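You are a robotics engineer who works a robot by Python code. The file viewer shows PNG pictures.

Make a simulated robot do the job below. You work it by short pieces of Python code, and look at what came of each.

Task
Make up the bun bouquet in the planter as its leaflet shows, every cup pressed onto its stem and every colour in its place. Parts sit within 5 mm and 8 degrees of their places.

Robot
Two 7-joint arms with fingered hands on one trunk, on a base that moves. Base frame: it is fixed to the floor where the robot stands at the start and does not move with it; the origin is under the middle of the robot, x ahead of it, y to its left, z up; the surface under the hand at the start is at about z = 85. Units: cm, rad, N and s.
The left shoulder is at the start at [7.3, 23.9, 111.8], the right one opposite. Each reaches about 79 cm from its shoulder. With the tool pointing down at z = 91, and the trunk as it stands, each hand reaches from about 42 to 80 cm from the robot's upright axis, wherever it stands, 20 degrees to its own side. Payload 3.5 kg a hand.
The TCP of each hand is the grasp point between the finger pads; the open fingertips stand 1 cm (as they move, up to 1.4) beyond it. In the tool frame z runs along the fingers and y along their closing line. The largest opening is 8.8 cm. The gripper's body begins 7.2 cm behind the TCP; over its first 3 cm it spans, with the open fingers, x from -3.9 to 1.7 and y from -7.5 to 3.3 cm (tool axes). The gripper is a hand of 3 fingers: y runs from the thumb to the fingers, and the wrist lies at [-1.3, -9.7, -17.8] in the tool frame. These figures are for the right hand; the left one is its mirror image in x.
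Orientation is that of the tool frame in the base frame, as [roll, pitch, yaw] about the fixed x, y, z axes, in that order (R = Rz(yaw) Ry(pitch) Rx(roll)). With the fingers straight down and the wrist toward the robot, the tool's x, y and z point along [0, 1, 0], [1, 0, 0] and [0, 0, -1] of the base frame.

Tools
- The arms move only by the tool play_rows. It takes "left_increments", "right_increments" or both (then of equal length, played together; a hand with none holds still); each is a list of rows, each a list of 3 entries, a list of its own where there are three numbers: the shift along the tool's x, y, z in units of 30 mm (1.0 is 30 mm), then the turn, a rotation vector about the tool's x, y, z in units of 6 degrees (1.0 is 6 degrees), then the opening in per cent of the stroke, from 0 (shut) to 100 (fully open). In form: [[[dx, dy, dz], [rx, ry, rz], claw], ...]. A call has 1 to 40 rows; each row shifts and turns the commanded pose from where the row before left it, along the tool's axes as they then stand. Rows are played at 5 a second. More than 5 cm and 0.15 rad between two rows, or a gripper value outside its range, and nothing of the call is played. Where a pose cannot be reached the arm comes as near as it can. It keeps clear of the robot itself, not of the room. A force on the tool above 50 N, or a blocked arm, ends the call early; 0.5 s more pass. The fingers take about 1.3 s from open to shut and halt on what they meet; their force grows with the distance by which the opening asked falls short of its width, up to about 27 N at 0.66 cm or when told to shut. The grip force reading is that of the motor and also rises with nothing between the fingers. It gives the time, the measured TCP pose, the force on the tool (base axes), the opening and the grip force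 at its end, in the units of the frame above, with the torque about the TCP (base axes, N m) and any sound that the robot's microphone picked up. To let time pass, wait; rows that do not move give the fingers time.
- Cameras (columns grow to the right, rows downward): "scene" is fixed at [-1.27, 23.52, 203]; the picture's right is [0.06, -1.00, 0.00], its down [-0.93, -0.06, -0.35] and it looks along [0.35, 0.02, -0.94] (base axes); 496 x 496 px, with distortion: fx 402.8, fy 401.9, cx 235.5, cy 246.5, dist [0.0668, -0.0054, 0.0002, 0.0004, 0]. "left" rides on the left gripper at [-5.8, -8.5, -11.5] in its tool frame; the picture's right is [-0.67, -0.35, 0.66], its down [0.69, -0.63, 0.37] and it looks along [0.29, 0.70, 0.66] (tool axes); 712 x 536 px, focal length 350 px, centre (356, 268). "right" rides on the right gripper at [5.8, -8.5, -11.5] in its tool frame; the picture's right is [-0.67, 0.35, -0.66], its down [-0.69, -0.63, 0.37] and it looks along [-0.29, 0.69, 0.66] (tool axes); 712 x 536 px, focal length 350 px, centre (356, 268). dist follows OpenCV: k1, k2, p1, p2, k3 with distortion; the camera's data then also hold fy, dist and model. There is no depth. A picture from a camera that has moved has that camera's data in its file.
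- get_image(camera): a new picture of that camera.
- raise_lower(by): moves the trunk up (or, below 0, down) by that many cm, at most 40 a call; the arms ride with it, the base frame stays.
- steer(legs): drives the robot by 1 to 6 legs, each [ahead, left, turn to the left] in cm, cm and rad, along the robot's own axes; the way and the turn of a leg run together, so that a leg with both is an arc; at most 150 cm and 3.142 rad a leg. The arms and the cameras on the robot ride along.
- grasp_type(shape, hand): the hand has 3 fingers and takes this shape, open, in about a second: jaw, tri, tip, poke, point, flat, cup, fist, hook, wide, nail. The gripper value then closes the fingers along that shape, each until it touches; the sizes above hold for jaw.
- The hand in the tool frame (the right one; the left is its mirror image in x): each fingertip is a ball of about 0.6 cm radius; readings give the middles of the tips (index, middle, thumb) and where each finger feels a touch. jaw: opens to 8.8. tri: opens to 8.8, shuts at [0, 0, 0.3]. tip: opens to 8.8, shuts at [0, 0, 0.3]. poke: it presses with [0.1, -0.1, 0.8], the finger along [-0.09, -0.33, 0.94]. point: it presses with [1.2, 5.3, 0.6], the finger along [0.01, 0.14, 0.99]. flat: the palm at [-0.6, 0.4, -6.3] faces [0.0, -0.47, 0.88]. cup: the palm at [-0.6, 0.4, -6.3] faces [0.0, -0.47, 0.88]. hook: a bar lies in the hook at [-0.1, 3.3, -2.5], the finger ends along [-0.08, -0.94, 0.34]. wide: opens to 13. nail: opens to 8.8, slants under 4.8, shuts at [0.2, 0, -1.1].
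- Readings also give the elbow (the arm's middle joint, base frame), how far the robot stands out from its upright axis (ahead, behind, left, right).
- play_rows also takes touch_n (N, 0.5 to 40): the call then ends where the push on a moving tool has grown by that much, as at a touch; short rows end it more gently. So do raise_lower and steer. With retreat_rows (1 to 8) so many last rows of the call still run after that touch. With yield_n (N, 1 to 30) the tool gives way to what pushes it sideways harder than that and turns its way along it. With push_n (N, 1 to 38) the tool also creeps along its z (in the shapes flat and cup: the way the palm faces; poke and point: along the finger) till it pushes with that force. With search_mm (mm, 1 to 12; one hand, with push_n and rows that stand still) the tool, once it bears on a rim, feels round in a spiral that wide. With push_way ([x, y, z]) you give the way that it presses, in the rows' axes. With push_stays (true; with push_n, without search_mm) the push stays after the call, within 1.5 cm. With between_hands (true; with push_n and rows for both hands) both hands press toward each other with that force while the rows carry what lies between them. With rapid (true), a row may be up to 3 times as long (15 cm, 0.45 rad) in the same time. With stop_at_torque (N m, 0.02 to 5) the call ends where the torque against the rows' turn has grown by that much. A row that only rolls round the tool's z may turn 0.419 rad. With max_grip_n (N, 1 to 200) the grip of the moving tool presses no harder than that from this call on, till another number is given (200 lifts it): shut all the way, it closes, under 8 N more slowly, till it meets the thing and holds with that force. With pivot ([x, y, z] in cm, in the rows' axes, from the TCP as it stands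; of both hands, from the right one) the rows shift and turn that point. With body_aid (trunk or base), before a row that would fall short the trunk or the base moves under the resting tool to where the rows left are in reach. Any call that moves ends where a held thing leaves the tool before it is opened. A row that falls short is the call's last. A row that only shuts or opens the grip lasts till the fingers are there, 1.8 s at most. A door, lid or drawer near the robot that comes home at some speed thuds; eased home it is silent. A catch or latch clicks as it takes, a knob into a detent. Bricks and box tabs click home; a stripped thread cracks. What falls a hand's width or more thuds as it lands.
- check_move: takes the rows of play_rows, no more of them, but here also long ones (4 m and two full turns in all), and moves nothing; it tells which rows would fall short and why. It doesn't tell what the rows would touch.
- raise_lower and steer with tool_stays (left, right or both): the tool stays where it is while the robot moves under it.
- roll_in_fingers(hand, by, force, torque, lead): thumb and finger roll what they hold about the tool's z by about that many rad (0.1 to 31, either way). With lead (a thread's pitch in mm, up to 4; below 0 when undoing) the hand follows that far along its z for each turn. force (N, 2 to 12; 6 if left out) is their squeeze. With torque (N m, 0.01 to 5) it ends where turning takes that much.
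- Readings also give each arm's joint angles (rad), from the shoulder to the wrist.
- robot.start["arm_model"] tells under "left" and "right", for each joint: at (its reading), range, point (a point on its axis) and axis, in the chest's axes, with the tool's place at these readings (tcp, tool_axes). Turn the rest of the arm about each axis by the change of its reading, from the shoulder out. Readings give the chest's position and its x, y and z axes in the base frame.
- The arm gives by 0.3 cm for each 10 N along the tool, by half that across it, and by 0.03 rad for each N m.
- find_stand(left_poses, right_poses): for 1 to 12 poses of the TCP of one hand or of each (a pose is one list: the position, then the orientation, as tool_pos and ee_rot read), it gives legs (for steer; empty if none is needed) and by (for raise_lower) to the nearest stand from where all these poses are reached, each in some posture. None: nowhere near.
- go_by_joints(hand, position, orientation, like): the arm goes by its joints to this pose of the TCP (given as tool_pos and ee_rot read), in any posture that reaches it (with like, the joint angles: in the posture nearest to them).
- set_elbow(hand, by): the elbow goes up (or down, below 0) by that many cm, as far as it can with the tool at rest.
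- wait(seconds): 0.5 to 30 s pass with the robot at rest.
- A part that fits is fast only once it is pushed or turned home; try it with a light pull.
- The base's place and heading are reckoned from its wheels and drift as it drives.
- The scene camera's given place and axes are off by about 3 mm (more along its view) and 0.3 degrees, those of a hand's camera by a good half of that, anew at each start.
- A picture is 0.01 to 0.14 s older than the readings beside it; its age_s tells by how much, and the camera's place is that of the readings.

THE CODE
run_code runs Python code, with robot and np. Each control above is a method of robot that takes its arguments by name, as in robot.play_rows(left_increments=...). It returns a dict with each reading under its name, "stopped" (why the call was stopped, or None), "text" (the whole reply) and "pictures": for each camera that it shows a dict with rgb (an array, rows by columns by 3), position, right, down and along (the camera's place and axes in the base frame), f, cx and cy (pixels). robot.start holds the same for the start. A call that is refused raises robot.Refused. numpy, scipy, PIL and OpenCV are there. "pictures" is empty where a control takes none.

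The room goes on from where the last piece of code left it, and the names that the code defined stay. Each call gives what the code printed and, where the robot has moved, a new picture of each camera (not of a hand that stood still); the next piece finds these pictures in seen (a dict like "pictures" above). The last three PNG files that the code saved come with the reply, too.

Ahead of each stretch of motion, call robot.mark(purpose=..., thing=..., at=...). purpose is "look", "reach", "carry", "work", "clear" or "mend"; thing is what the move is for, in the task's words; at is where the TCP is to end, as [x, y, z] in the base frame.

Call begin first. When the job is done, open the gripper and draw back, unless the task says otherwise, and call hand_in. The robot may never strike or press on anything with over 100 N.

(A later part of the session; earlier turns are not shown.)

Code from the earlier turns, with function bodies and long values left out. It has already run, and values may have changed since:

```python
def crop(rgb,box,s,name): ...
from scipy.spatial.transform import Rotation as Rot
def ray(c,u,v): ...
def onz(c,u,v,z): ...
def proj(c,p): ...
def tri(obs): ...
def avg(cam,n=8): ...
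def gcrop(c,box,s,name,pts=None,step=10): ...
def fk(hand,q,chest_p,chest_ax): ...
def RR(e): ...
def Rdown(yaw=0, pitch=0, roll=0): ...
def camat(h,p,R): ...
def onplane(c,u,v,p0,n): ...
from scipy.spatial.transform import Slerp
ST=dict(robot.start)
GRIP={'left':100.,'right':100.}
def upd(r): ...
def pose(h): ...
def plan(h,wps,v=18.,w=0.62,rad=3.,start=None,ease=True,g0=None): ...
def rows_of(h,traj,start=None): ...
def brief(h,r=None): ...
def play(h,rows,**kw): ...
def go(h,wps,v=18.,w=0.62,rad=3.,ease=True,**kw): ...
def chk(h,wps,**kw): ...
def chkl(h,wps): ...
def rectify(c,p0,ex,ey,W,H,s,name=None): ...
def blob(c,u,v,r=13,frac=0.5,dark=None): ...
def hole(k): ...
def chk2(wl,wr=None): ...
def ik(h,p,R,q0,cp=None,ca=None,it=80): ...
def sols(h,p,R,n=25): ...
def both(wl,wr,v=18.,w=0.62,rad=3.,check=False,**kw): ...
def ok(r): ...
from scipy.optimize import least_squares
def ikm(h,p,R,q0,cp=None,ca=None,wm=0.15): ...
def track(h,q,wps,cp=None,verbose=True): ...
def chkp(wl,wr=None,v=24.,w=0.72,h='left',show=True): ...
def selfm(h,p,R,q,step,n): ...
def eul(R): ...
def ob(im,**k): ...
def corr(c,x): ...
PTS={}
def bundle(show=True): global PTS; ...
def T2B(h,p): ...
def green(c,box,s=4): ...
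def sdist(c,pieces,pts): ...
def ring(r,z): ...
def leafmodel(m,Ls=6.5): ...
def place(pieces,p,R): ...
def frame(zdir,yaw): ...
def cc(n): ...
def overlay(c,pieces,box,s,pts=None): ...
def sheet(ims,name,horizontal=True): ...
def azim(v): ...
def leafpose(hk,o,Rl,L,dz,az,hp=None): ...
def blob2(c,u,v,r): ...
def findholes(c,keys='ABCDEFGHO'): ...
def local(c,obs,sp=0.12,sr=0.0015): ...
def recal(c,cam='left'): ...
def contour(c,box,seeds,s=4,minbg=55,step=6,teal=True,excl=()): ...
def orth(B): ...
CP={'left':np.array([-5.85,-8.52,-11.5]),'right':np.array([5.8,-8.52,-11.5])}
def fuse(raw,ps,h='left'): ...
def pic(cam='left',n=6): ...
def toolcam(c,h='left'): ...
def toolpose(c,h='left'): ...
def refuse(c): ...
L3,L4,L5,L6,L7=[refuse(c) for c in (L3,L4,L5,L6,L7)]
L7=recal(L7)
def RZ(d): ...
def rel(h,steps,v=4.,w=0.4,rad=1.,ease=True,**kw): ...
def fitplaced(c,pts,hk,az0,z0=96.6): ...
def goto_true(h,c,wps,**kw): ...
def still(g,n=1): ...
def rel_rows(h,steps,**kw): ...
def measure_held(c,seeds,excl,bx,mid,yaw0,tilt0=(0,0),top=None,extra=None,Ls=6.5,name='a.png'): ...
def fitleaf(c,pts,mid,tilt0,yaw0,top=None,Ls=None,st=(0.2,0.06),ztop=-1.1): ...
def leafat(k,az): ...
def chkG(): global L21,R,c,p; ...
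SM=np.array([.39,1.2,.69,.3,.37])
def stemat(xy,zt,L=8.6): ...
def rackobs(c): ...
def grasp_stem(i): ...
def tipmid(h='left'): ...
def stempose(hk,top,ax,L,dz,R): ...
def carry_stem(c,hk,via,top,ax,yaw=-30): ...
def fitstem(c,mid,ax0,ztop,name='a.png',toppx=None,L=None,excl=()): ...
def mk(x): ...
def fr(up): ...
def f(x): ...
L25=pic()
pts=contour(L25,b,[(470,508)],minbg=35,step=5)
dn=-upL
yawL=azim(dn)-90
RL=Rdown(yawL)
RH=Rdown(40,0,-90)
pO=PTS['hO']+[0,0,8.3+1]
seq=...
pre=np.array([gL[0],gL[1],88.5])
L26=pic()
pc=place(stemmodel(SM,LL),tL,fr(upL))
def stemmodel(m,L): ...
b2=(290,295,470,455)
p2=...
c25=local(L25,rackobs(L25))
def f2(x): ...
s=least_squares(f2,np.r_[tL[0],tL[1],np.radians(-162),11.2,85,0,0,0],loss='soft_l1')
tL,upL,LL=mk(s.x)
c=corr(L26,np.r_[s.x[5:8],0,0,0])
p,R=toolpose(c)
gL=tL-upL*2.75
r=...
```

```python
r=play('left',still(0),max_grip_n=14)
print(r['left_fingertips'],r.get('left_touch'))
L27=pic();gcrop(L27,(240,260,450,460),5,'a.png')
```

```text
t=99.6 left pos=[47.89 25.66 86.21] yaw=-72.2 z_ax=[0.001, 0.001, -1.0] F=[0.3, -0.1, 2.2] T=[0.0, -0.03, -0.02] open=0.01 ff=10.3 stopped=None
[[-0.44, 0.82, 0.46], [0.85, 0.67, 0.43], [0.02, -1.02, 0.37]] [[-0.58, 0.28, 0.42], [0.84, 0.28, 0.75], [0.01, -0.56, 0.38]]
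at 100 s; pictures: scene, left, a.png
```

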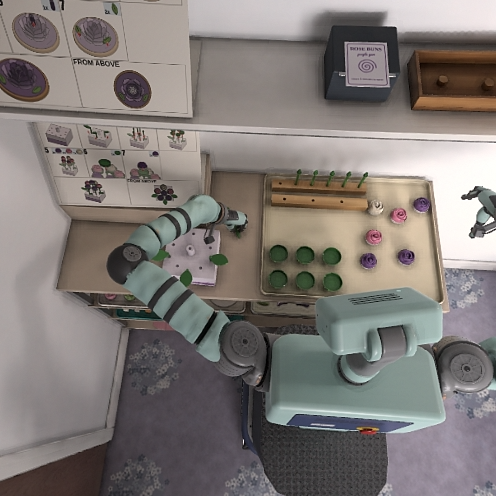

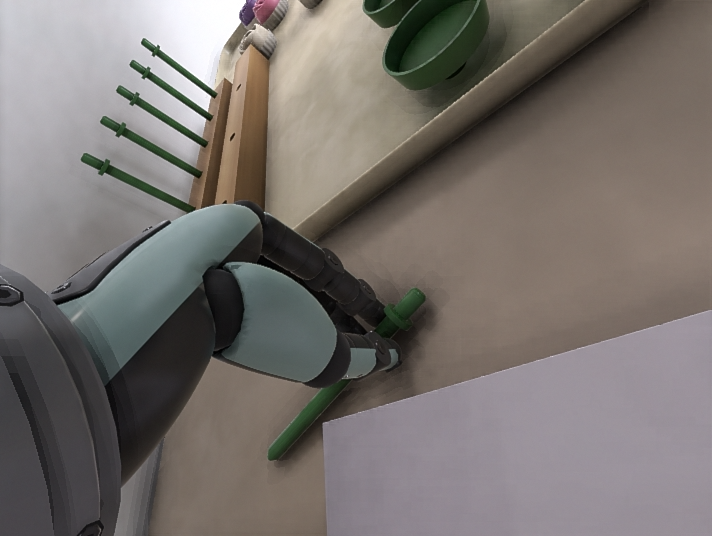

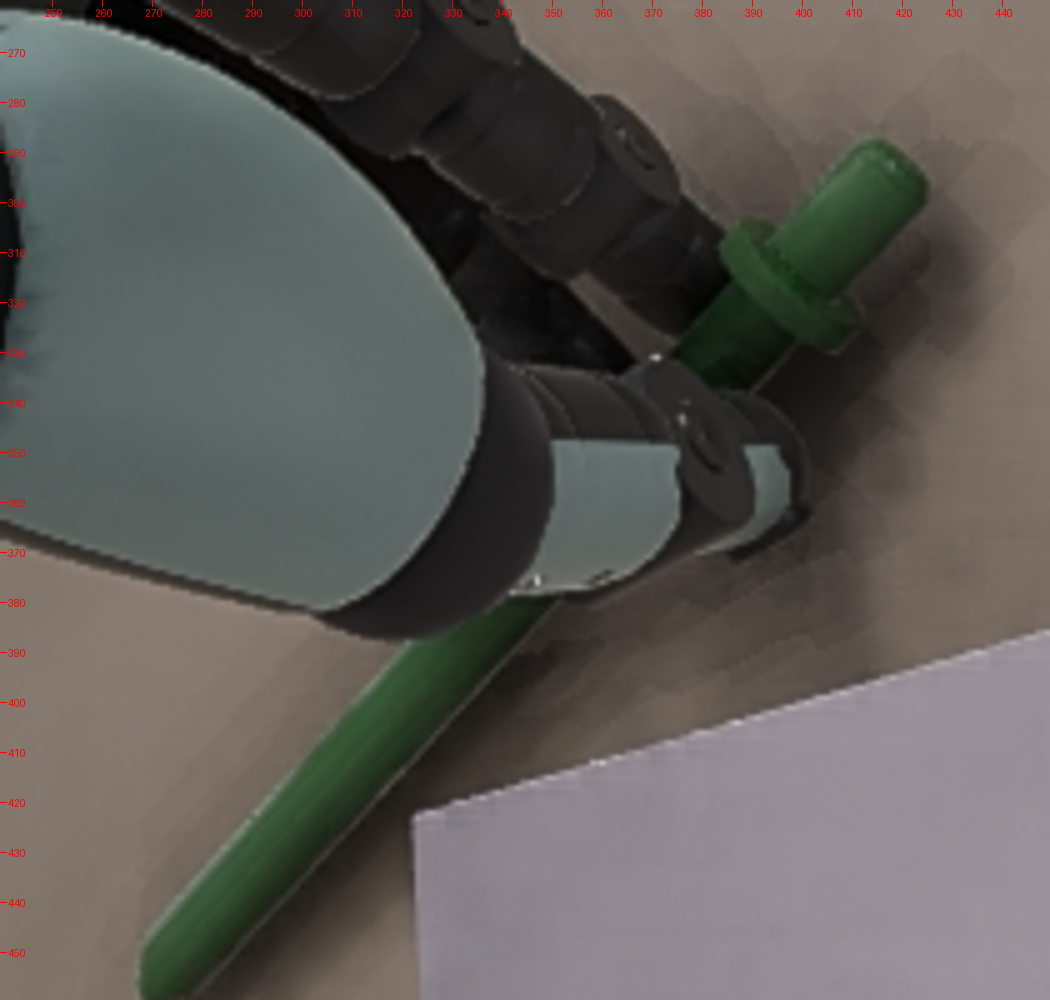

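```python
p,R=pose('left')
robot.mark(purpose='mend',thing='fallen stem',at=(p+[0,-.5,6]).tolist())
r=rel('left',[((0,0,2),None,0,3),((0,-.7,6),None,0,7)],v=5)
print(r['left_fingertips'],r.get('left_touch'))
L28=pic();gcrop(L28,(240,260,450,480),4.5,'a.png')
```

```text
t=102.5 left pos=[48.03 24.98 92.05] yaw=-72.2 z_ax=[-0.0, 0.002, -1.0] F=[0.4, 0.2, 0.4] T=[-0.02, 0.03, -0.02] open=0.3 ff=14.4 stopped=None
[[-0.46, 0.73, 0.3], [0.91, 0.67, 0.26], [-0.19, -0.83, 0.22]] [[-0.47, 0.39, 0.37], [0.8, 0.23, 0.35], [-0.04, -0.38, 0.31]]
at 102 s; pictures: scene, left, a.png
```

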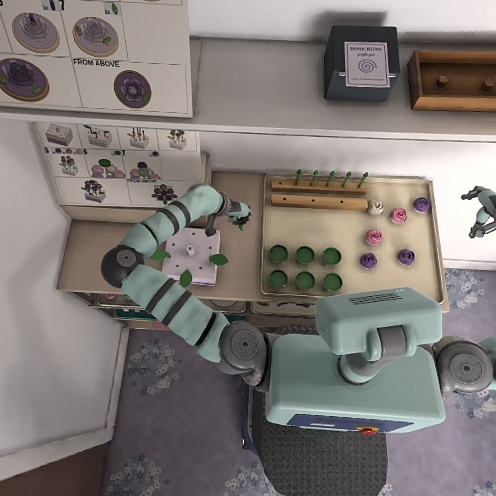

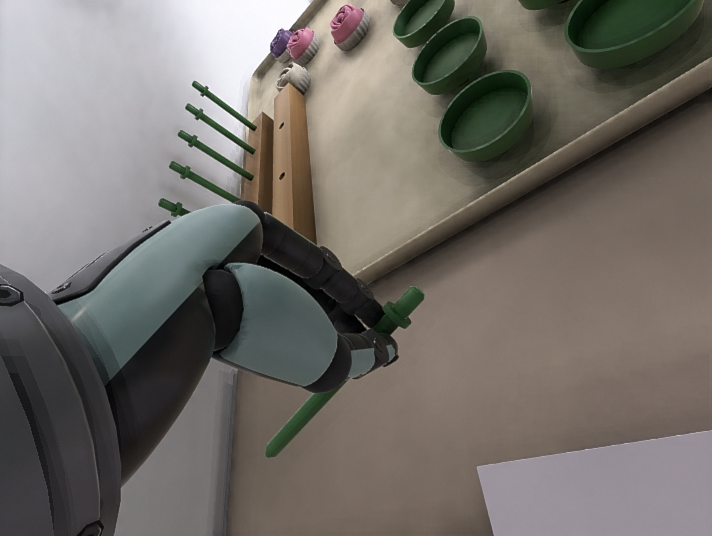

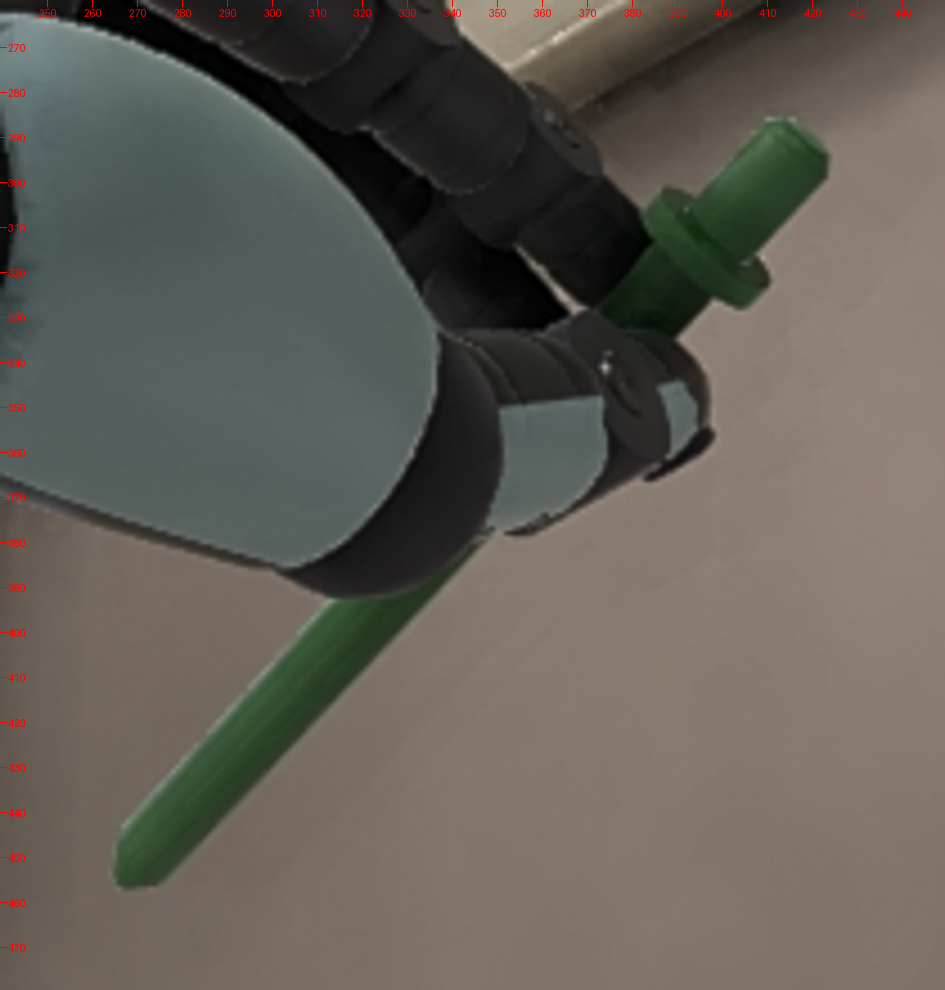

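```python
SL=11.3
THUMB2=[(215,250),(330,290),(372,300),(384,322),(400,335),(403,362),(352,386),(330,398),(300,392),(215,366)]
def fitcross(c,name='a.png',x0=None,excl=()):
    tc=toolcam(c);b=(245,275,440,475);mid=np.mean([t for t in ST['left_touch'] if t is not None],0) if ST.get('left_touch') else np.array([0,0,.3])
    pts=contour(c,b,[(410,300),(290,428)],minbg=40,step=4,excl=[THUMB2]+list(excl))
    def mk_(x):
        ax=np.array([-1,x[3],x[4]]);ax/=np.linalg.norm(ax);return x[:3],ax
    def f_(x):
        t,ax=mk_(x);g=t-ax*((0-t[0])/-ax[0])
        return np.r_[sdist(tc,place(stemmodel(SM,SL),t,fr(ax)),pts)/.7/np.sqrt(max(1,len(pts)/50)),(g[1:]-[-.03,.33])/.08,x[3:5]/.1]
    s=least_squares(f_,[-2.8,0,.3,0,0] if x0 is None else x0,loss='soft_l1');t,ax=mk_(s.x)
    print('top',t,'tilt',np.degrees(s.x[3:5]),'bottom',t-ax*SL,'cost %.1f'%s.cost,len(pts));sheet([overlay(tc,place(stemmodel(SM,SL),t,fr(ax)),b,5,pts)],name);return t,ax
top,ax=fitcross(L28)
pO,RO=stempose('O',top,ax,SL,1.0,RH);print(pO,RO)
p,R=toolpose(L28)
Rm=Slerp([0,1],Rot.from_matrix([R,RO]))
wl=[((47.5,24.5,101),Rm(.12).as_matrix(),0),((42,30,108.5),Rm(.8).as_matrix(),0),(pO+[.5,-1,2],RO,0),(pO,RO,0,5)]
for q,Q,g in plan('left',wl,v=10,w=.55,start=(p,R))[::3]: print(q,'tip',q+Q@(top-ax*SL),'wrist',q+Q@[1.3,-9.7,-17.8],'cam',q+Q@CP['left'])
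chkp(wl+[(pO-[0,0,3.5],RO)],v=10,w=.55)
```

```text
top [-2.77  0.12  0.36] tilt [ 4.19 -1.96] bottom [ 8.49 -0.71  0.74] cost 17.9 219
[ 37.03  38.74 105.47] [[ 0.03  0.76  0.64]
 [ 0.07  0.64 -0.76]
 [-1.    0.07 -0.03]]
[48.01 24.92 92.43] tip [55.86 28.25 91.65] wrist [ 46.23  34.72 110.14] cam [ 39.8   31.3  103.88]
[47.69 24.66 97.76] tip [55.13 28.64 96.31] wrist [ 45.32  36.29 114.25] cam [ 39.14  31.51 108.67]
[ 46.84  25.2  101.6 ] tip [53.51 29.91 99.04] wrist [ 43.17  39.13 115.91] cam [ 37.65  32.55 111.62]
[ 45.84  26.16 103.26] tip [51.27 31.33 99.15] wrist [ 39.81  42.15 114.25] cam [ 35.65  33.77 112.06]
[ 44.69  27.31 104.83] tip [48.77 32.29 99.2 ] wrist [ 35.81  43.97 112.31] cam [ 33.44  34.67 112.46]
[ 43.54  28.46 106.4 ] tip [46.29 32.63 99.45] wrist [ 31.61  44.36 110.57] cam [ 31.26  35.09 113.05]
[ 42.4   29.75 107.63] tip [43.96 32.57 99.7 ] wrist [ 27.54  43.53 109.01] cam [ 29.23  35.25 113.58]
[ 40.09  33.31 108.06] tip [40.79 34.49 99.61] wrist [ 22.83  44.02 107.56] cam [ 26.3   37.48 113.67]
[ 37.48  37.85 107.07] tip [37.71 37.45 98.52] wrist [ 18.66  45.35 105.67] cam [ 23.37  40.76 112.67]
[ 37.03  38.74 105.47] tip [37.26 38.34 96.92] wrist [ 18.21  46.24 104.07] cam [ 22.92  41.65 111.07]
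  n=28 ['every row is in reach']
at 102 s; pictures: scene, a.png
```

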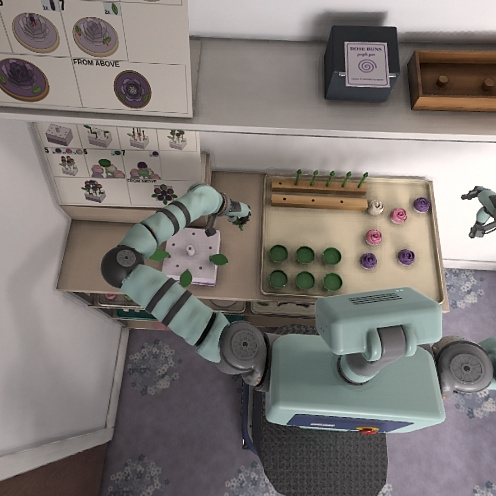

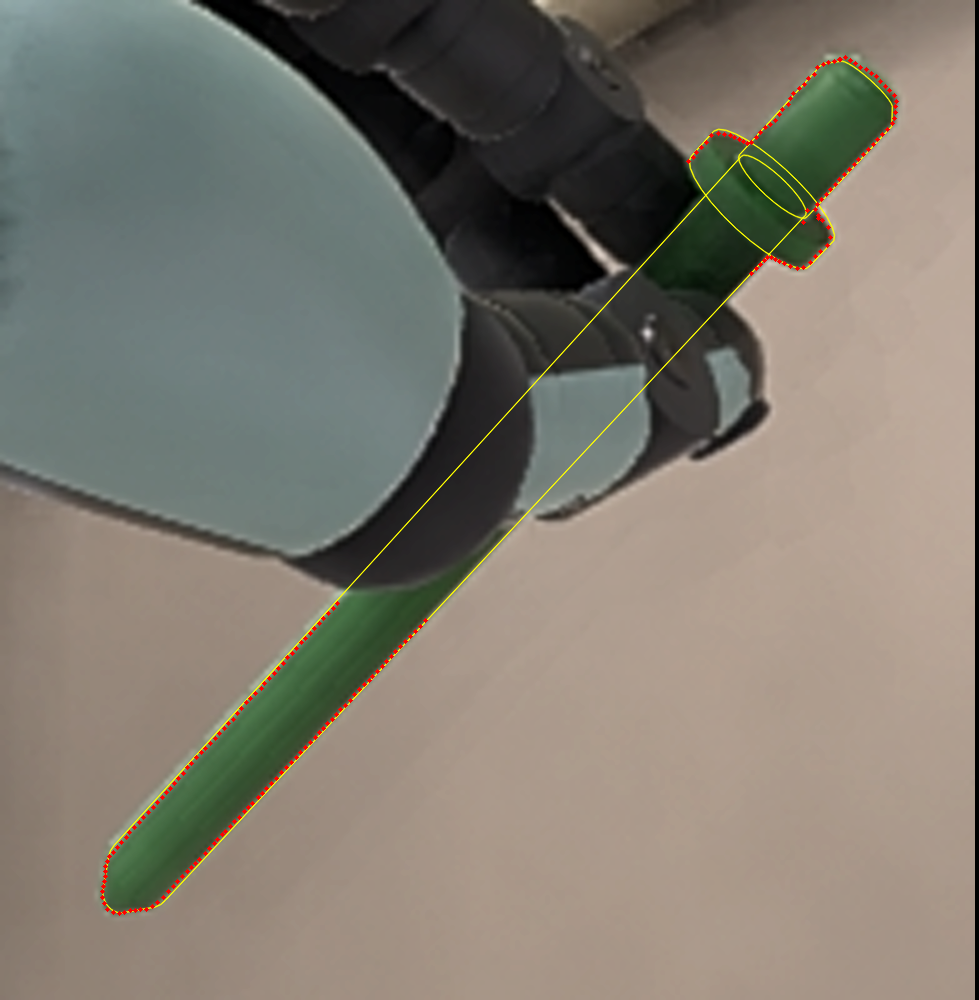

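```python
robot.mark(purpose='carry',thing='centre stem',at=pO.tolist())
r=goto_true('left',L28,wl,v=10,w=.55)
print(r['left_fingertips'],r.get('left_touch'),r['left_joint angles'],r['left_elbow'])
L29=pic();hh=findholes(L29,'ABDFHO');print(hh)
top,ax=fitcross(L29,excl=[[(250,445),(300,455),(300,480),(250,480)]] if False else ())
gcrop(L29,(230,410,320,490),10,'b.png',step=5)
```

```text
t=108.4 left pos=[ 36.84  38.77 105.51] yaw=40.3 z_ax=[0.648, -0.761, -0.031] F=[-0.4, 0.3, -0.3] T=[-0.02, -0.03, 0.02] open=0.03 ff=5.1 stopped=None
[[-0.48, 0.72, 0.42], [0.91, 0.67, 0.39], [0.03, -0.77, 0.22]] [[-0.47, 0.34, 0.55], [0.92, 0.25, 0.63], [-0.07, -0.45, 0.53]] [-0.768, 0.977, 0.7, 2.384, 2.421, -0.054, 0.335] [-10.8, 48.52, 104.44]
{'O': array([259.27, 462.  ])}
top [-2.78 -0.11  0.63] tilt [ 1.04 -1.7 ] bottom [ 8.51 -0.31  0.96] cost 20.0 197
at 108 s; pictures: scene, left, a.png, b.png
```

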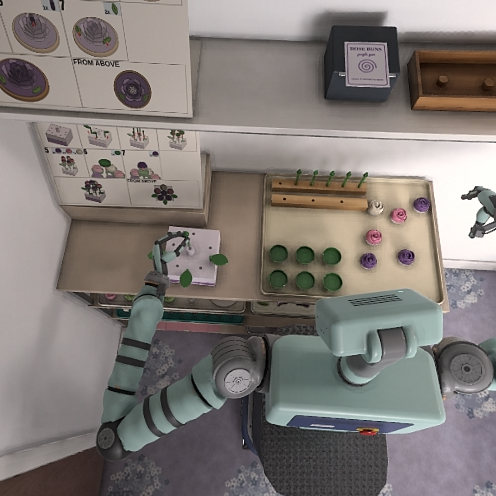

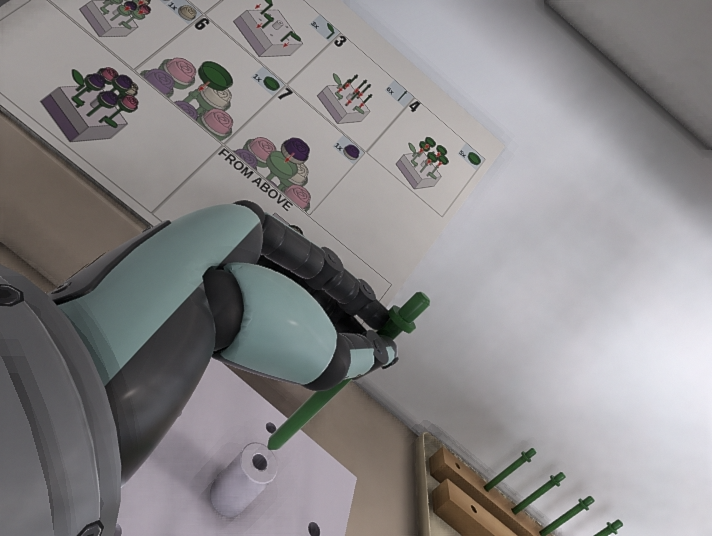

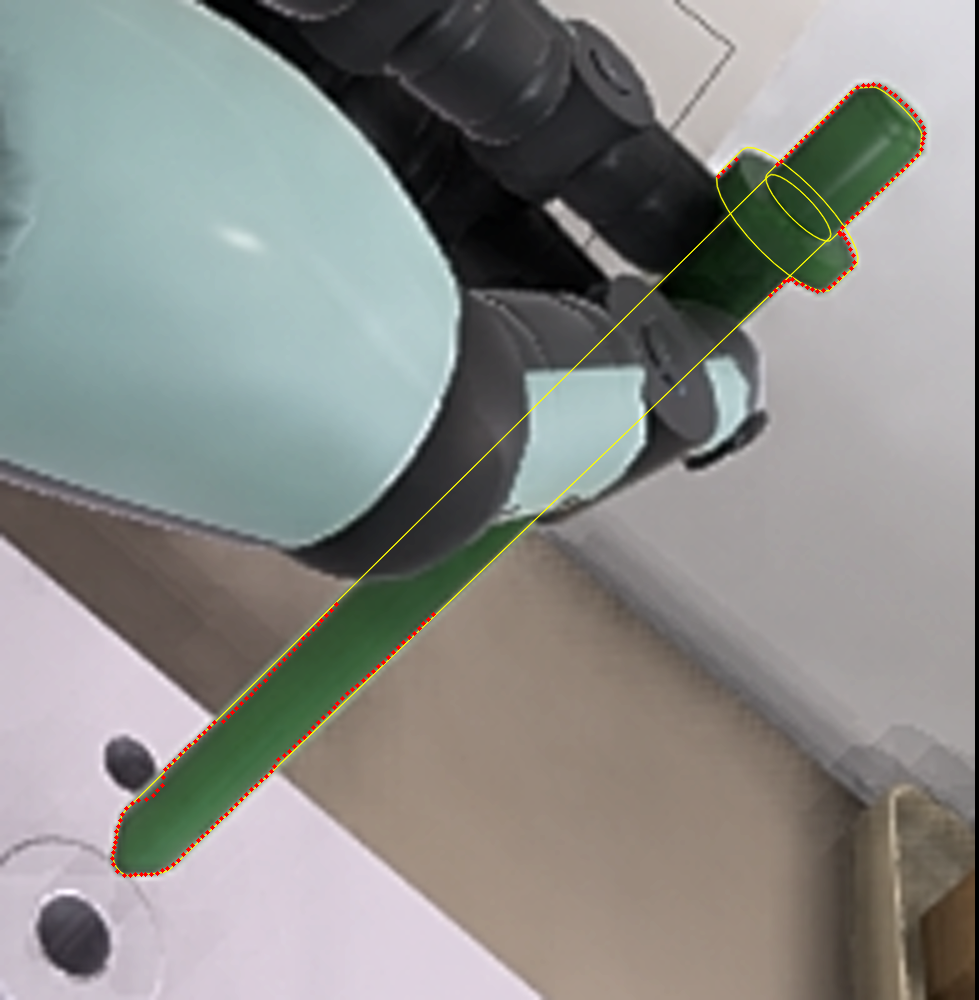

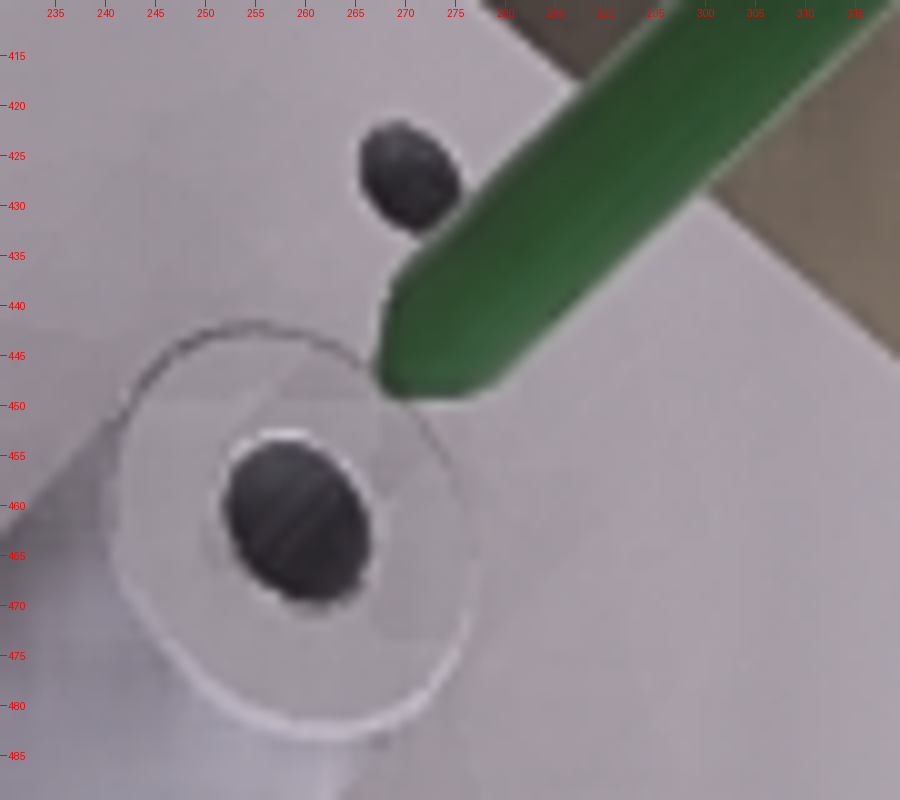

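```python
tc=toolcam(L29);b=(245,275,440,475)
pts=contour(L29,b,[(410,305),(290,428)],minbg=40,step=4,excl=[THUMB2,[(264,420),(280,420),(280,432),(270,438),(262,432)]])
def mk_(x):
    ax=np.array([-1,x[3],x[4]]);ax/=np.linalg.norm(ax);return x[:3],ax
def f_(x):
    t,ax=mk_(x);g=t-ax*((0-t[0])/-ax[0])
    return np.r_[sdist(tc,place(stemmodel(SM,SL),t,fr(ax)),pts)/.7/np.sqrt(max(1,len(pts)/50)),(g[1:]-[-.07,.65])/.08,x[3:5]/.1]
s=least_squares(f_,[-2.8,0,.6,0,0],loss='soft_l1');top,ax=mk_(s.x);print(top,np.degrees(s.x[3:]),top-ax*SL)
c=local(L29,[(PTS['hO'],hh['O']),(PTS['hA'],(270.3,427.2)),(PTS['hB'],(314,528.5))]);p,R=toolpose(c)
print('tip - hole',p+R@(top-ax*SL)-PTS['hO'],'axis',R@ax)
pO,RO=stempose('O',top,ax,SL,.35,R);print(pO)
robot.mark(purpose='carry',thing='centre stem',at=(pO-[0,0,2.5]).tolist())
r=goto_true('left',c,[(pO,RO,0),(pO-[0,0,2.5],RO,0)],v=2.2,w=.15,rad=.1,touch_n=2.5)
print(r['left_fingertips'],r.get('left_touch'),r['left_joint angles'])
L30=pic();gcrop(L30,(240,270,450,480),4.5,'a.png')
```

```text
[-2.77 -0.09  0.65] [ 1.1  -1.58] [ 8.52 -0.31  0.96]
camera shift [-0.07  0.04 -0.02] rot [-0.05  0.01  0.03] res 0.77
tip - hole [0.13 0.1  1.02] axis [-0.03 -0.03  1.  ]
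[ 36.89  38.99 104.82]
t=110.8 left pos=[ 37.07  38.93 102.4 ] yaw=40.3 z_ax=[0.646, -0.763, -0.029] F=[-1.3, -0.4, -0.1] T=[0.0, 0.03, 0.04] open=0.03 ff=4.1 stopped=None
[[-0.48, 0.72, 0.42], [0.99, 0.64, 0.46], [0.03, -0.77, 0.22]] [[-0.45, 0.33, 0.44], [0.98, 0.21, 0.56], [0.01, -0.45, 0.5]] [-0.714, 0.93, 0.6, 2.34, 2.398, -0.096, 0.325]
at 111 s; pictures: scene, left, a.png
```

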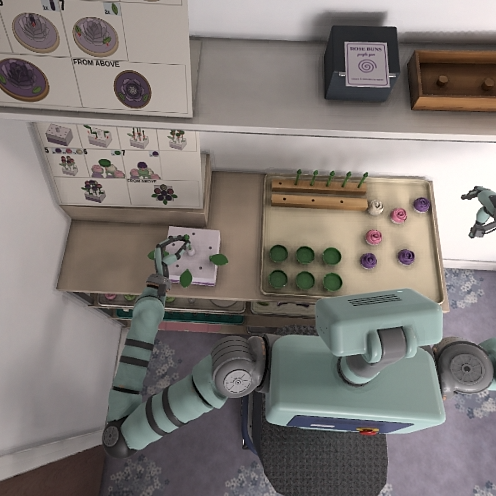

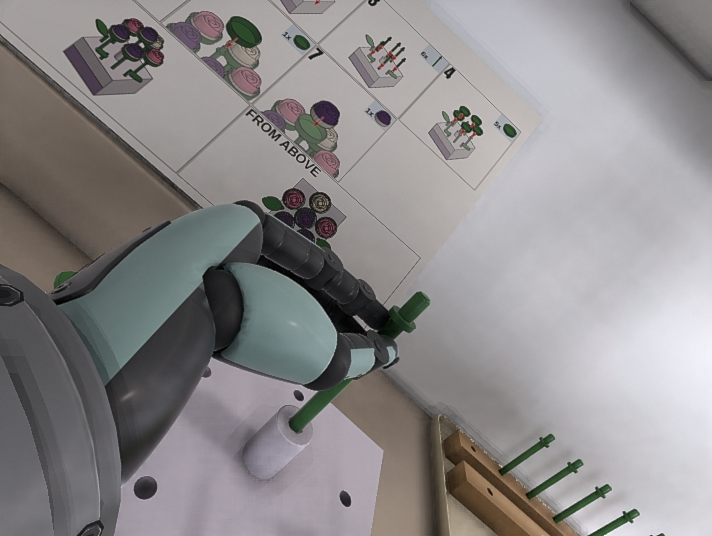

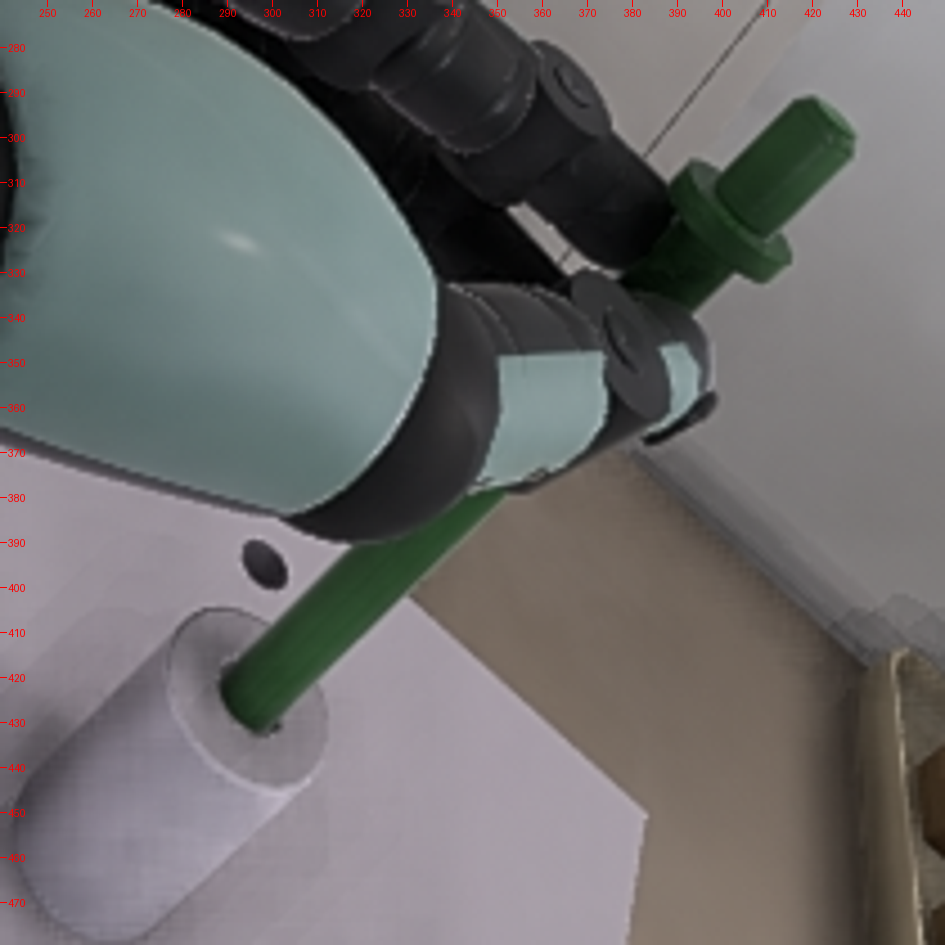

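```python
p,R=pose('left')
robot.mark(purpose='clear',thing='centre stem',at=(p-R[:,2]*3+[0,0,7]).tolist())
r=play('left',still(14)+still(36)+still(36))
L31=pic()
wl=[(p-R[:,2]*2.5+[0,0,1],None,40,6),(p-R[:,2]*3+[0,0,7],None,40,10)]
if chkp(wl): r=go('left',wl,rad=1.5)
L32=pic();print(r['left_joint angles'],r['left_elbow'])
def fitstanding(c,hk,b,seed,z0,excl=(),sc=4):
    pts=contour(c,b,seed,minbg=40,step=4,excl=excl);hp=PTS['h'+hk]
    def mk_(x):
        ax=np.array([x[0],x[1],1]);ax/=np.linalg.norm(ax);return hp+[x[3],x[4],0]+ax*x[2],ax,x[2]
    s=least_squares(lambda x:np.r_[sdist(c,place(stemmodel(SM,mk_(x)[2]+.4),mk_(x)[0],frame(mk_(x)[1],0)),pts)/.7/np.sqrt(max(1,len(pts)/40)),x[:2]/.02,x[3:]/.04],[0,0,z0-hp[2],0,0],loss='soft_l1')
    t,ax,h=mk_(s.x);print(hk,'top',t,'tilt',np.degrees(s.x[:2]),'height %.2f cost %.1f'%(h,s.cost));return t,overlay(c,place(stemmodel(SM,h+.4),t,frame(ax,0)),b,sc,pts)
sheet([L31['rgb'][250:536,200:480],L32['rgb'][250:536,200:480]],'a.png')
```

```text
t=113.0 left pos=[ 37.07  38.93 102.4 ] yaw=40.3 z_ax=[0.646, -0.763, -0.029] F=[-0.7, 0.1, -0.5] T=[-0.01, 0.01, 0.01] open=2.87 ff=0.1 stopped=None
  n=6 ['every row is in reach']
t=115.2 left pos=[ 35.08  41.11 109.41] yaw=40.3 z_ax=[0.646, -0.763, -0.029] F=[0.2, 0.0, 0.5] T=[0.03, 0.01, -0.01] open=3.2 ff=0.0 stopped=None
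[-0.883, 0.974, 0.934, 2.37, 2.436, -0.188, 0.585] [-12.98, 47.95, 106.8]
at 115 s; pictures: scene, left, a.png
```

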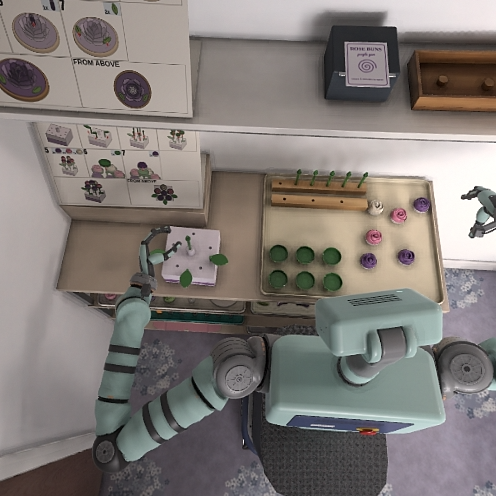

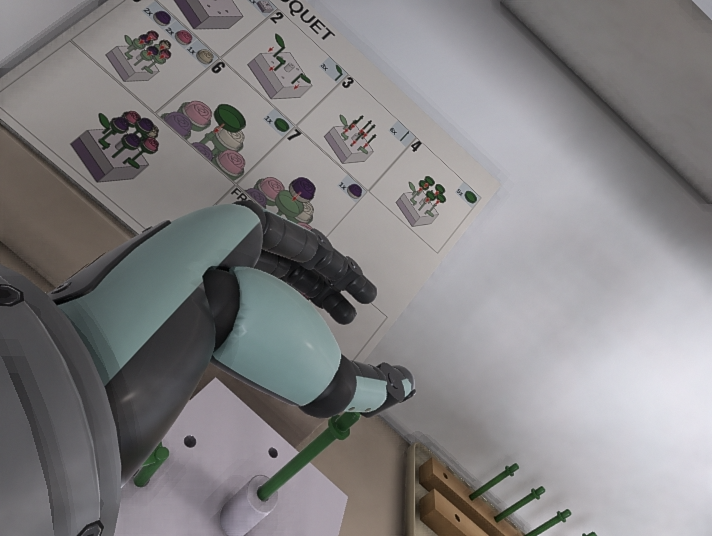

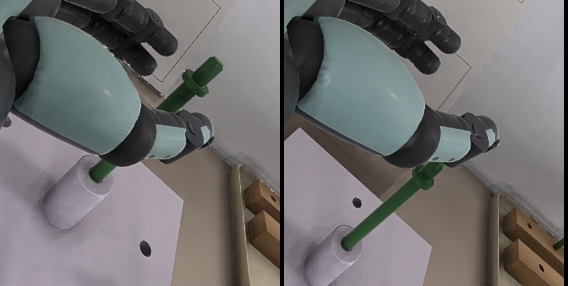

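```python
ims=[]
for L_,b,sd,ex in ((L31,(280,295,430,440),[(412,315),(303,418)],[[(300,330),(362,345),(415,350),(415,400),(330,420),(300,405)]]),(L32,(250,400,370,510),[(300,460)],[[(300,380),(420,380),(420,412),(345,419),(310,420)],[(250,485),(275,485),(275,510),(250,510)]])):
    hh=findholes(L_,'ABDFH');c=local(L_,[(PTS['h'+k],v) for k,v in hh.items()]);t,im=fitstanding(c,'O',b,sd,104,ex,5);ims.append(im)
sheet(ims,'a.png')
cp,ca=ST['chest position'],ST['chest axes'];qn=np.array(ST['left_joint angles'])
for tgt,Rt,q0 in (((46,24,108),Rdown(-25),[2.19,1.5,-1.98,1.9,2.2,-.9,.45]),((58,10,106),Rdown(-25),[2.1,.9,-2,1.5,2.1,-.7,.5])):
    qp,e=ikm('left',np.array(tgt,float),Rt,np.array(q0));print(qp,e)
    for s_ in np.linspace(0,1,9):
        q=qn+(qp-qn)*s_;p_,R_,pts_=fk('left',q,cp,ca);print('  ',p_,'zax',R_[:,2],'elbow',pts_[3],'wrist',pts_[5])
```

```text
camera shift [-0.05  0.12  0.  ] rot [-0.03  0.01  0.04] res 0.27
O top [ 37.33  38.14 104.39] tilt [ 0.35 -1.24] height 8.47 cost 12.8
camera shift [-0.05  0.03 -0.04] rot [-0.01 -0.01  0.01] res 0.13
O top [ 37.36  38.13 104.38] tilt [ 0.68 -1.29] height 8.47 cost 2.2
[ 2.36  1.66 -1.95  2.17  1.97 -1.05  0.82] 0.0008035185103304017
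   [ 34.82  41.07 109.76] zax [ 0.65 -0.76 -0.03] elbow [-12.74  48.03 107.05] wrist [ 15.93  48.43 108.78]
   [ 38.83  31.34 108.05] zax [ 0.37 -0.93  0.04] elbow [ -4.34  50.64 101.45] wrist [ 23.34  44.23 105.73]
   [ 40.21  21.08 107.63] zax [ 0.05 -1.   -0.02] elbow [ 5.09 51.76 99.86] wrist [ 29.84  38.43 105.81]
   [ 39.4   12.99 106.69] zax [-0.22 -0.95 -0.21] elbow [ 13.64  51.68 102.02] wrist [ 34.32  32.6  107.82]
   [ 38.44   8.74 104.71] zax [-0.37 -0.8  -0.47] elbow [ 19.87  50.87 106.97] wrist [ 36.95  28.07 110.7 ]
   [ 39.05   8.67 102.78] zax [-0.37 -0.59 -0.72] elbow [ 23.02  49.82 113.32] wrist [ 38.39  25.55 114.02]
   [ 41.38  12.06 102.48] zax [-0.27 -0.36 -0.89] elbow [ 23.07  48.99 119.62] wrist [ 39.04  25.17 117.79]
   [ 44.17  17.62 104.5 ] zax [-0.13 -0.16 -0.98] elbow [ 20.67  48.68 124.56] wrist [ 38.86  26.6  121.9 ]
   [ 46.  24. 108.] zax [-0.  0. -1.] elbow [ 16.95  48.99 127.34] wrist [ 37.76  29.24 125.79]
[ 2.34  0.98 -2.07  1.67  2.01 -0.76  0.87] 0.0007298084592231008
   [ 34.82  41.07 109.76] zax [ 0.65 -0.76 -0.03] elbow [-12.74  48.03 107.05] wrist [ 15.93  48.43 108.78]
   [ 39.76  35.56 106.66] zax [ 0.48 -0.87  0.13] elbow [-5.56 49.32 99.56] wrist [ 22.72  46.1  103.44]
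   [ 44.29  26.12 105.39] zax [ 0.24 -0.95  0.2 ] elbow [ 3.92 49.3  95.39] wrist [ 30.7   40.52 100.98]
   [ 46.3   14.9  105.22] zax [-0.06 -0.99  0.14] elbow [14.06 48.01 95.11] wrist [ 37.63  32.85 101.45]
   [ 45.69   4.82 104.39] zax [-0.32 -0.95 -0.05] elbow [23.24 45.67 98.59] wrist [ 42.32  24.83 103.78]
   [ 44.63  -1.48 101.92] zax [-0.48 -0.81 -0.35] elbow [ 30.1   42.69 105.16] wrist [ 45.03  18.2  106.88]
   [46.05 -2.55 99.12] zax [-0.46 -0.58 -0.67] elbow [ 33.74  39.51 113.77] wrist [ 46.92  14.18 110.58]
   [51.19  1.62 99.37] zax [-0.28 -0.3  -0.91] elbow [ 33.68  36.61 123.15] wrist [ 48.71  13.24 115.82]
   [ 58.  10. 106.] zax [-0.  0. -1.] elbow [ 29.96  34.38 131.97] wrist [ 49.76  15.24 123.79]
at 115 s; pictures: a.png
```

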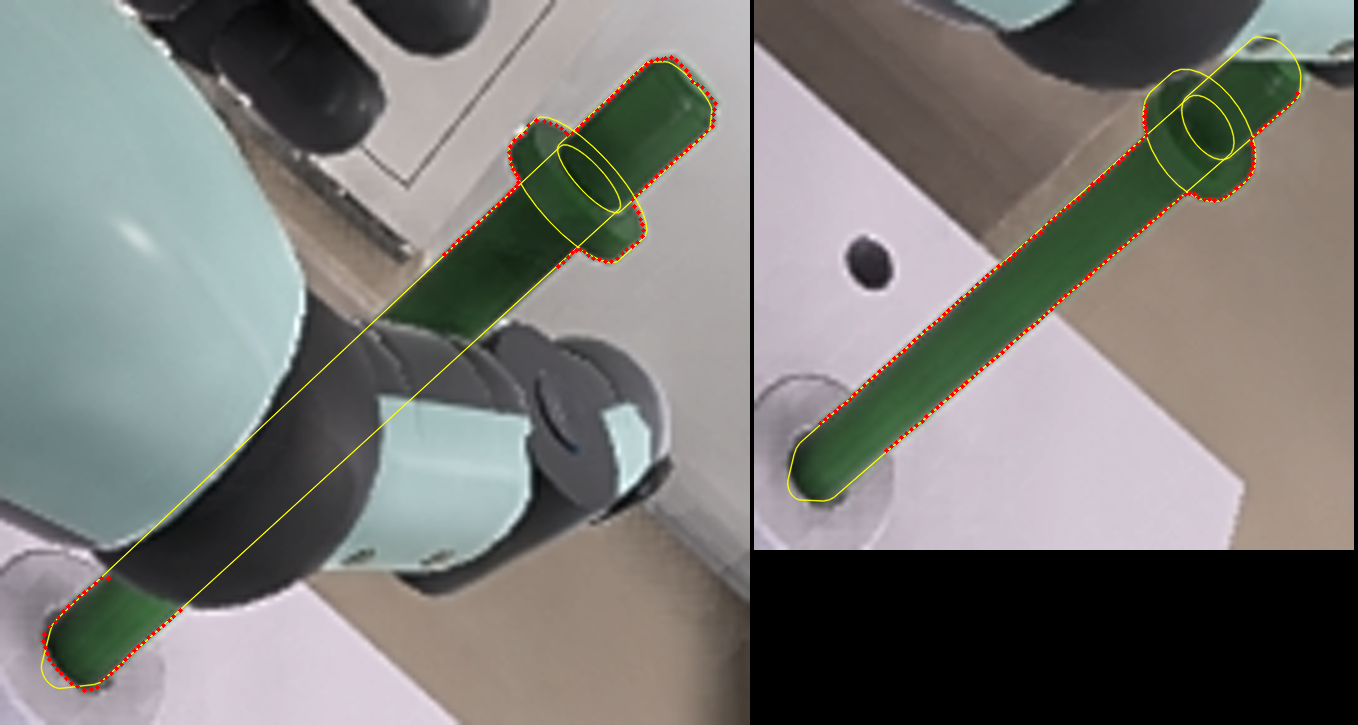

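```python
p,R=pose('left');Rs=Rdown(-30);Rm=Slerp([0,1],Rot.from_matrix([R,Rs]))
wl=[((38,37,111.5),Rm(.25).as_matrix(),50),((48,23,109),Rs,100)]
for q,Q,g in plan('left',wl,v=16,w=.62)[::2]: print(q,'wrist',q+Q@[1.3,-9.7,-17.8],'body',q+Q@[3.9,-2,-8])
if chkp(wl,v=16,w=.62):
    robot.mark(purpose='reach',thing='second stem',at=[48,23,109])
    r=go('left',wl,v=16,w=.62,rad=5);print(r['left_joint angles'],r['left_elbow'])
    r=upd(robot.grasp_type(shape='tri',hand='left'));GRIP['left']=100;print(r['left_fingertips'])
```

```text
[ 35.25  40.86 109.54] wrist [ 16.45  48.51 108.79] body [ 28.61  45.99 105.97]
[ 36.51  39.09 110.44] wrist [ 18.59  48.59 111.5 ] body [ 30.4   45.4  107.98]
[ 38.01  36.99 111.17] wrist [ 21.36  48.09 114.69] body [ 32.67  44.33 110.22]
[ 39.66  34.68 111.09] wrist [ 24.49  46.69 117.28] body [ 35.24  42.63 111.79]
[ 41.33  32.33 110.67] wrist [ 27.77  44.52 119.62] body [ 37.9   40.43 113.09]
[ 43.01  29.99 110.25] wrist [ 31.08  41.59 121.89] body [ 40.6   37.77 114.35]
[ 44.69  27.64 109.83] wrist [ 34.33  37.95 123.93] body [ 43.26  34.66 115.48]
[ 46.36  25.29 109.41] wrist [ 37.44  33.67 125.62] body [ 45.84  31.14 116.39]
[ 47.8   23.28 109.05] wrist [ 39.92  29.57 126.68] body [ 47.94  27.85 116.94]
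  n=16 ['every row is in reach']
t=119.3 left pos=[ 48.11  23.02 109.02] yaw=-30.0 z_ax=[0.0, 0.002, -1.0] F=[0.1, -0.3, 0.2] T=[-0.01, -0.01, 0.0] open=8.59 ff=0.1 stopped=None
[-0.759, 2.244, 1.216, 1.918, 2.18, -1.056, 0.597] [17.62, 47.17, 126.68]
[[-0.75, 4.75, 0.26], [0.68, 5.01, 0.35], [-0.04, -4.97, 0.08]]
at 120 s; pictures: scene, left
```

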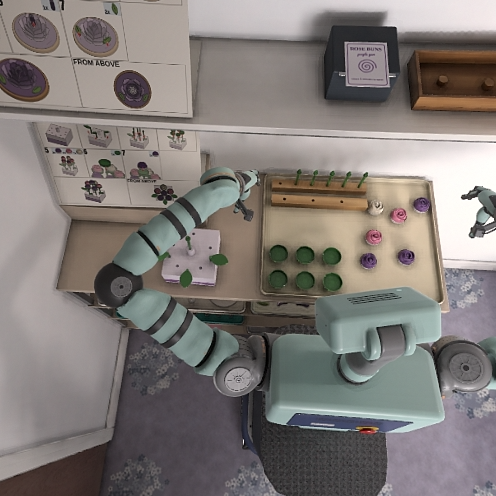

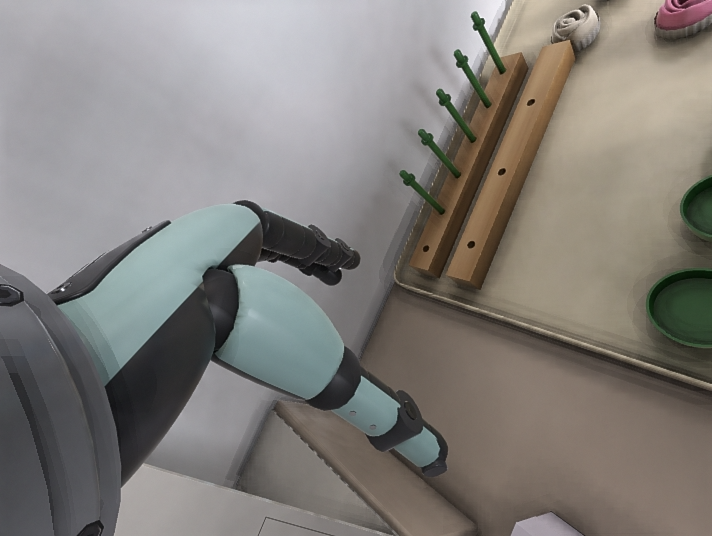

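```python
L33=pic();cp,ca=ST['chest position'],ST['chest axes'];qn=np.array(ST['left_joint angles'])
chkp([((63.9,7.4,101),Rs),((63.9,7.4,94),Rs)],v=18,w=.62)
for tgt,Rt,q0 in (((56,12,107),Rdown(-30),[2.0,1.1,-1.7,1.6,2.2,-.9,.5]),((59,9,106),Rdown(-30),[1.7,.9,-1.4,1.5,2.3,-1.2,.7]),((50,20,109),Rdown(-30),[2.,1.4,-1.6,1.9,2.3,-1.2,.7])):
    qp,e=ikm('left',np.array(tgt,float),Rt,np.array(q0));print(qp,e)
    for s_ in np.linspace(0,1,9):
        q=qn+(qp-qn)*s_;p_,R_,pts_=fk('left',q,cp,ca);print('  ',p_,'zax',R_[:,2],'elbow',pts_[3],'wrist',pts_[5])
```

```text
n=9 ['left hand would fall short: row 4, 5, 6, 7, 8 (row 4: joint 1, 2 at its end (1 is at the shoulder); short by 3.0 cm and 0.0 rad; another posture of the arm reaches the last pose']
[ 2.18  1.15 -1.78  1.77  1.97 -0.96  0.82] 0.0006849731548560305
   [ 47.7   22.85 109.35] zax [ 0.  0. -1.] elbow [ 17.57  46.83 127.03] wrist [ 39.9   28.75 127.13]
   [ 48.67  30.52 111.82] zax [ 0.08 -0.03 -1.  ] elbow [ 13.29  48.99 126.58] wrist [ 38.43  35.22 128.69]
   [ 49.06  35.82 112.14] zax [ 0.14 -0.12 -0.98] elbow [ 10.9   51.08 123.8 ] wrist [ 37.4   40.8  127.99]
   [ 50.2   37.29 110.43] zax [ 0.15 -0.25 -0.95] elbow [ 11.26  52.51 120.  ] wrist [ 38.11  43.81 125.37]
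   [ 52.35  34.4  108.07] zax [ 0.12 -0.37 -0.92] elbow [ 14.38  52.72 116.81] wrist [ 40.88  43.11 122.37]
   [ 54.53  28.05 106.39] zax [ 0.04 -0.43 -0.9 ] elbow [ 19.34  51.37 115.67] wrist [ 44.62  38.63 120.59]
   [ 55.64  20.46 105.7 ] zax [-0.04 -0.39 -0.92] elbow [ 24.59  48.43 117.38] wrist [ 47.61  31.56 120.68]
   [ 55.72  14.39 105.75] zax [-0.06 -0.23 -0.97] elbow [ 28.4   44.22 121.89] wrist [ 48.77  23.96 122.24]
   [ 56.  12. 107.] zax [-0.  0. -1.] elbow [ 29.35  39.29 128.37] wrist [ 48.25  17.94 124.79]
[ 1.89  1.02 -1.4   1.61  1.87 -1.2   0.9 ] 0.0006069511077748868
   [ 47.7   22.85 109.35] zax [ 0.  0. -1.] elbow [ 17.57  46.83 127.03] wrist [ 39.9   28.75 127.13]
   [ 48.93  31.51 112.25] zax [ 0.09 -0.02 -1.  ] elbow [ 13.16  49.26 126.16] wrist [ 38.45  35.93 129.06]
   [ 49.28  37.89 112.65] zax [ 0.15 -0.1  -0.98] elbow [ 10.69  51.48 122.93] wrist [ 37.31  42.19 128.46]
   [ 50.42  40.43 110.58] zax [ 0.17 -0.23 -0.96] elbow [ 11.02  52.91 118.56] wrist [ 37.97  45.92 125.64]
   [ 52.94  38.34 107.56] zax [ 0.14 -0.35 -0.93] elbow [ 14.22  53.03 114.61] wrist [ 41.    45.84 122.15]
   [ 56.    32.09 105.27] zax [ 0.06 -0.41 -0.91] elbow [ 19.54  51.48 112.49] wrist [ 45.49  41.55 119.82]
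   [ 58.2   23.46 104.4 ] zax [-0.02 -0.38 -0.92] elbow [ 25.59  48.17 113.13] wrist [ 49.58  33.75 119.62]
   [ 58.93  14.99 104.71] zax [-0.06 -0.24 -0.97] elbow [ 30.71  43.34 116.69] wrist [ 51.64  24.18 121.26]
   [ 59.   9. 106.] zax [-0.  0. -1.] elbow [ 33.46  37.47 122.55] wrist [ 51.25  14.94 123.79]
[ 2.06  1.5  -1.56  2.01  2.03 -1.14  0.78] 0.0003833851375465544
   [ 47.7   22.85 109.35] zax [ 0.  0. -1.] elbow [ 17.57  46.83 127.03] wrist [ 39.9   28.75 127.13]
   [ 47.9   28.67 111.37] zax [ 0.06  0.03 -1.  ] elbow [ 13.99  48.24 127.42] wrist [ 38.31  32.98 128.72]
   [ 47.68  33.08 112.24] zax [ 0.1 -0.  -1. ] elbow [ 11.44  49.82 126.08] wrist [ 36.97  36.97 129.03]
   [ 47.73  35.19 111.78] zax [ 0.12 -0.07 -0.99] elbow [ 10.58  51.23 123.73] wrist [ 36.54  39.71 128.09]
   [ 48.39  34.61 110.54] zax [ 0.11 -0.15 -0.98] elbow [ 11.61  52.1  121.32] wrist [ 37.35  40.45 126.54]
   [ 49.4   31.63 109.33] zax [ 0.07 -0.2  -0.98] elbow [ 14.21  52.14 119.83] wrist [ 39.11  38.87 125.24]
   [ 50.17  27.23 108.63] zax [ 0.03 -0.2  -0.98] elbow [ 17.6   51.22 119.96] wrist [ 41.01  35.29 124.84]
   [ 50.31  22.87 108.52] zax [-0.   -0.13 -0.99] elbow [ 20.75  49.4  122.02] wrist [ 42.19  30.59 125.44]
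   [ 50.  20. 109.] zax [-0.  0. -1.] elbow [ 22.6   46.89 125.79] wrist [ 42.25  25.94 126.79]
at 120 s; pictures: scene
```

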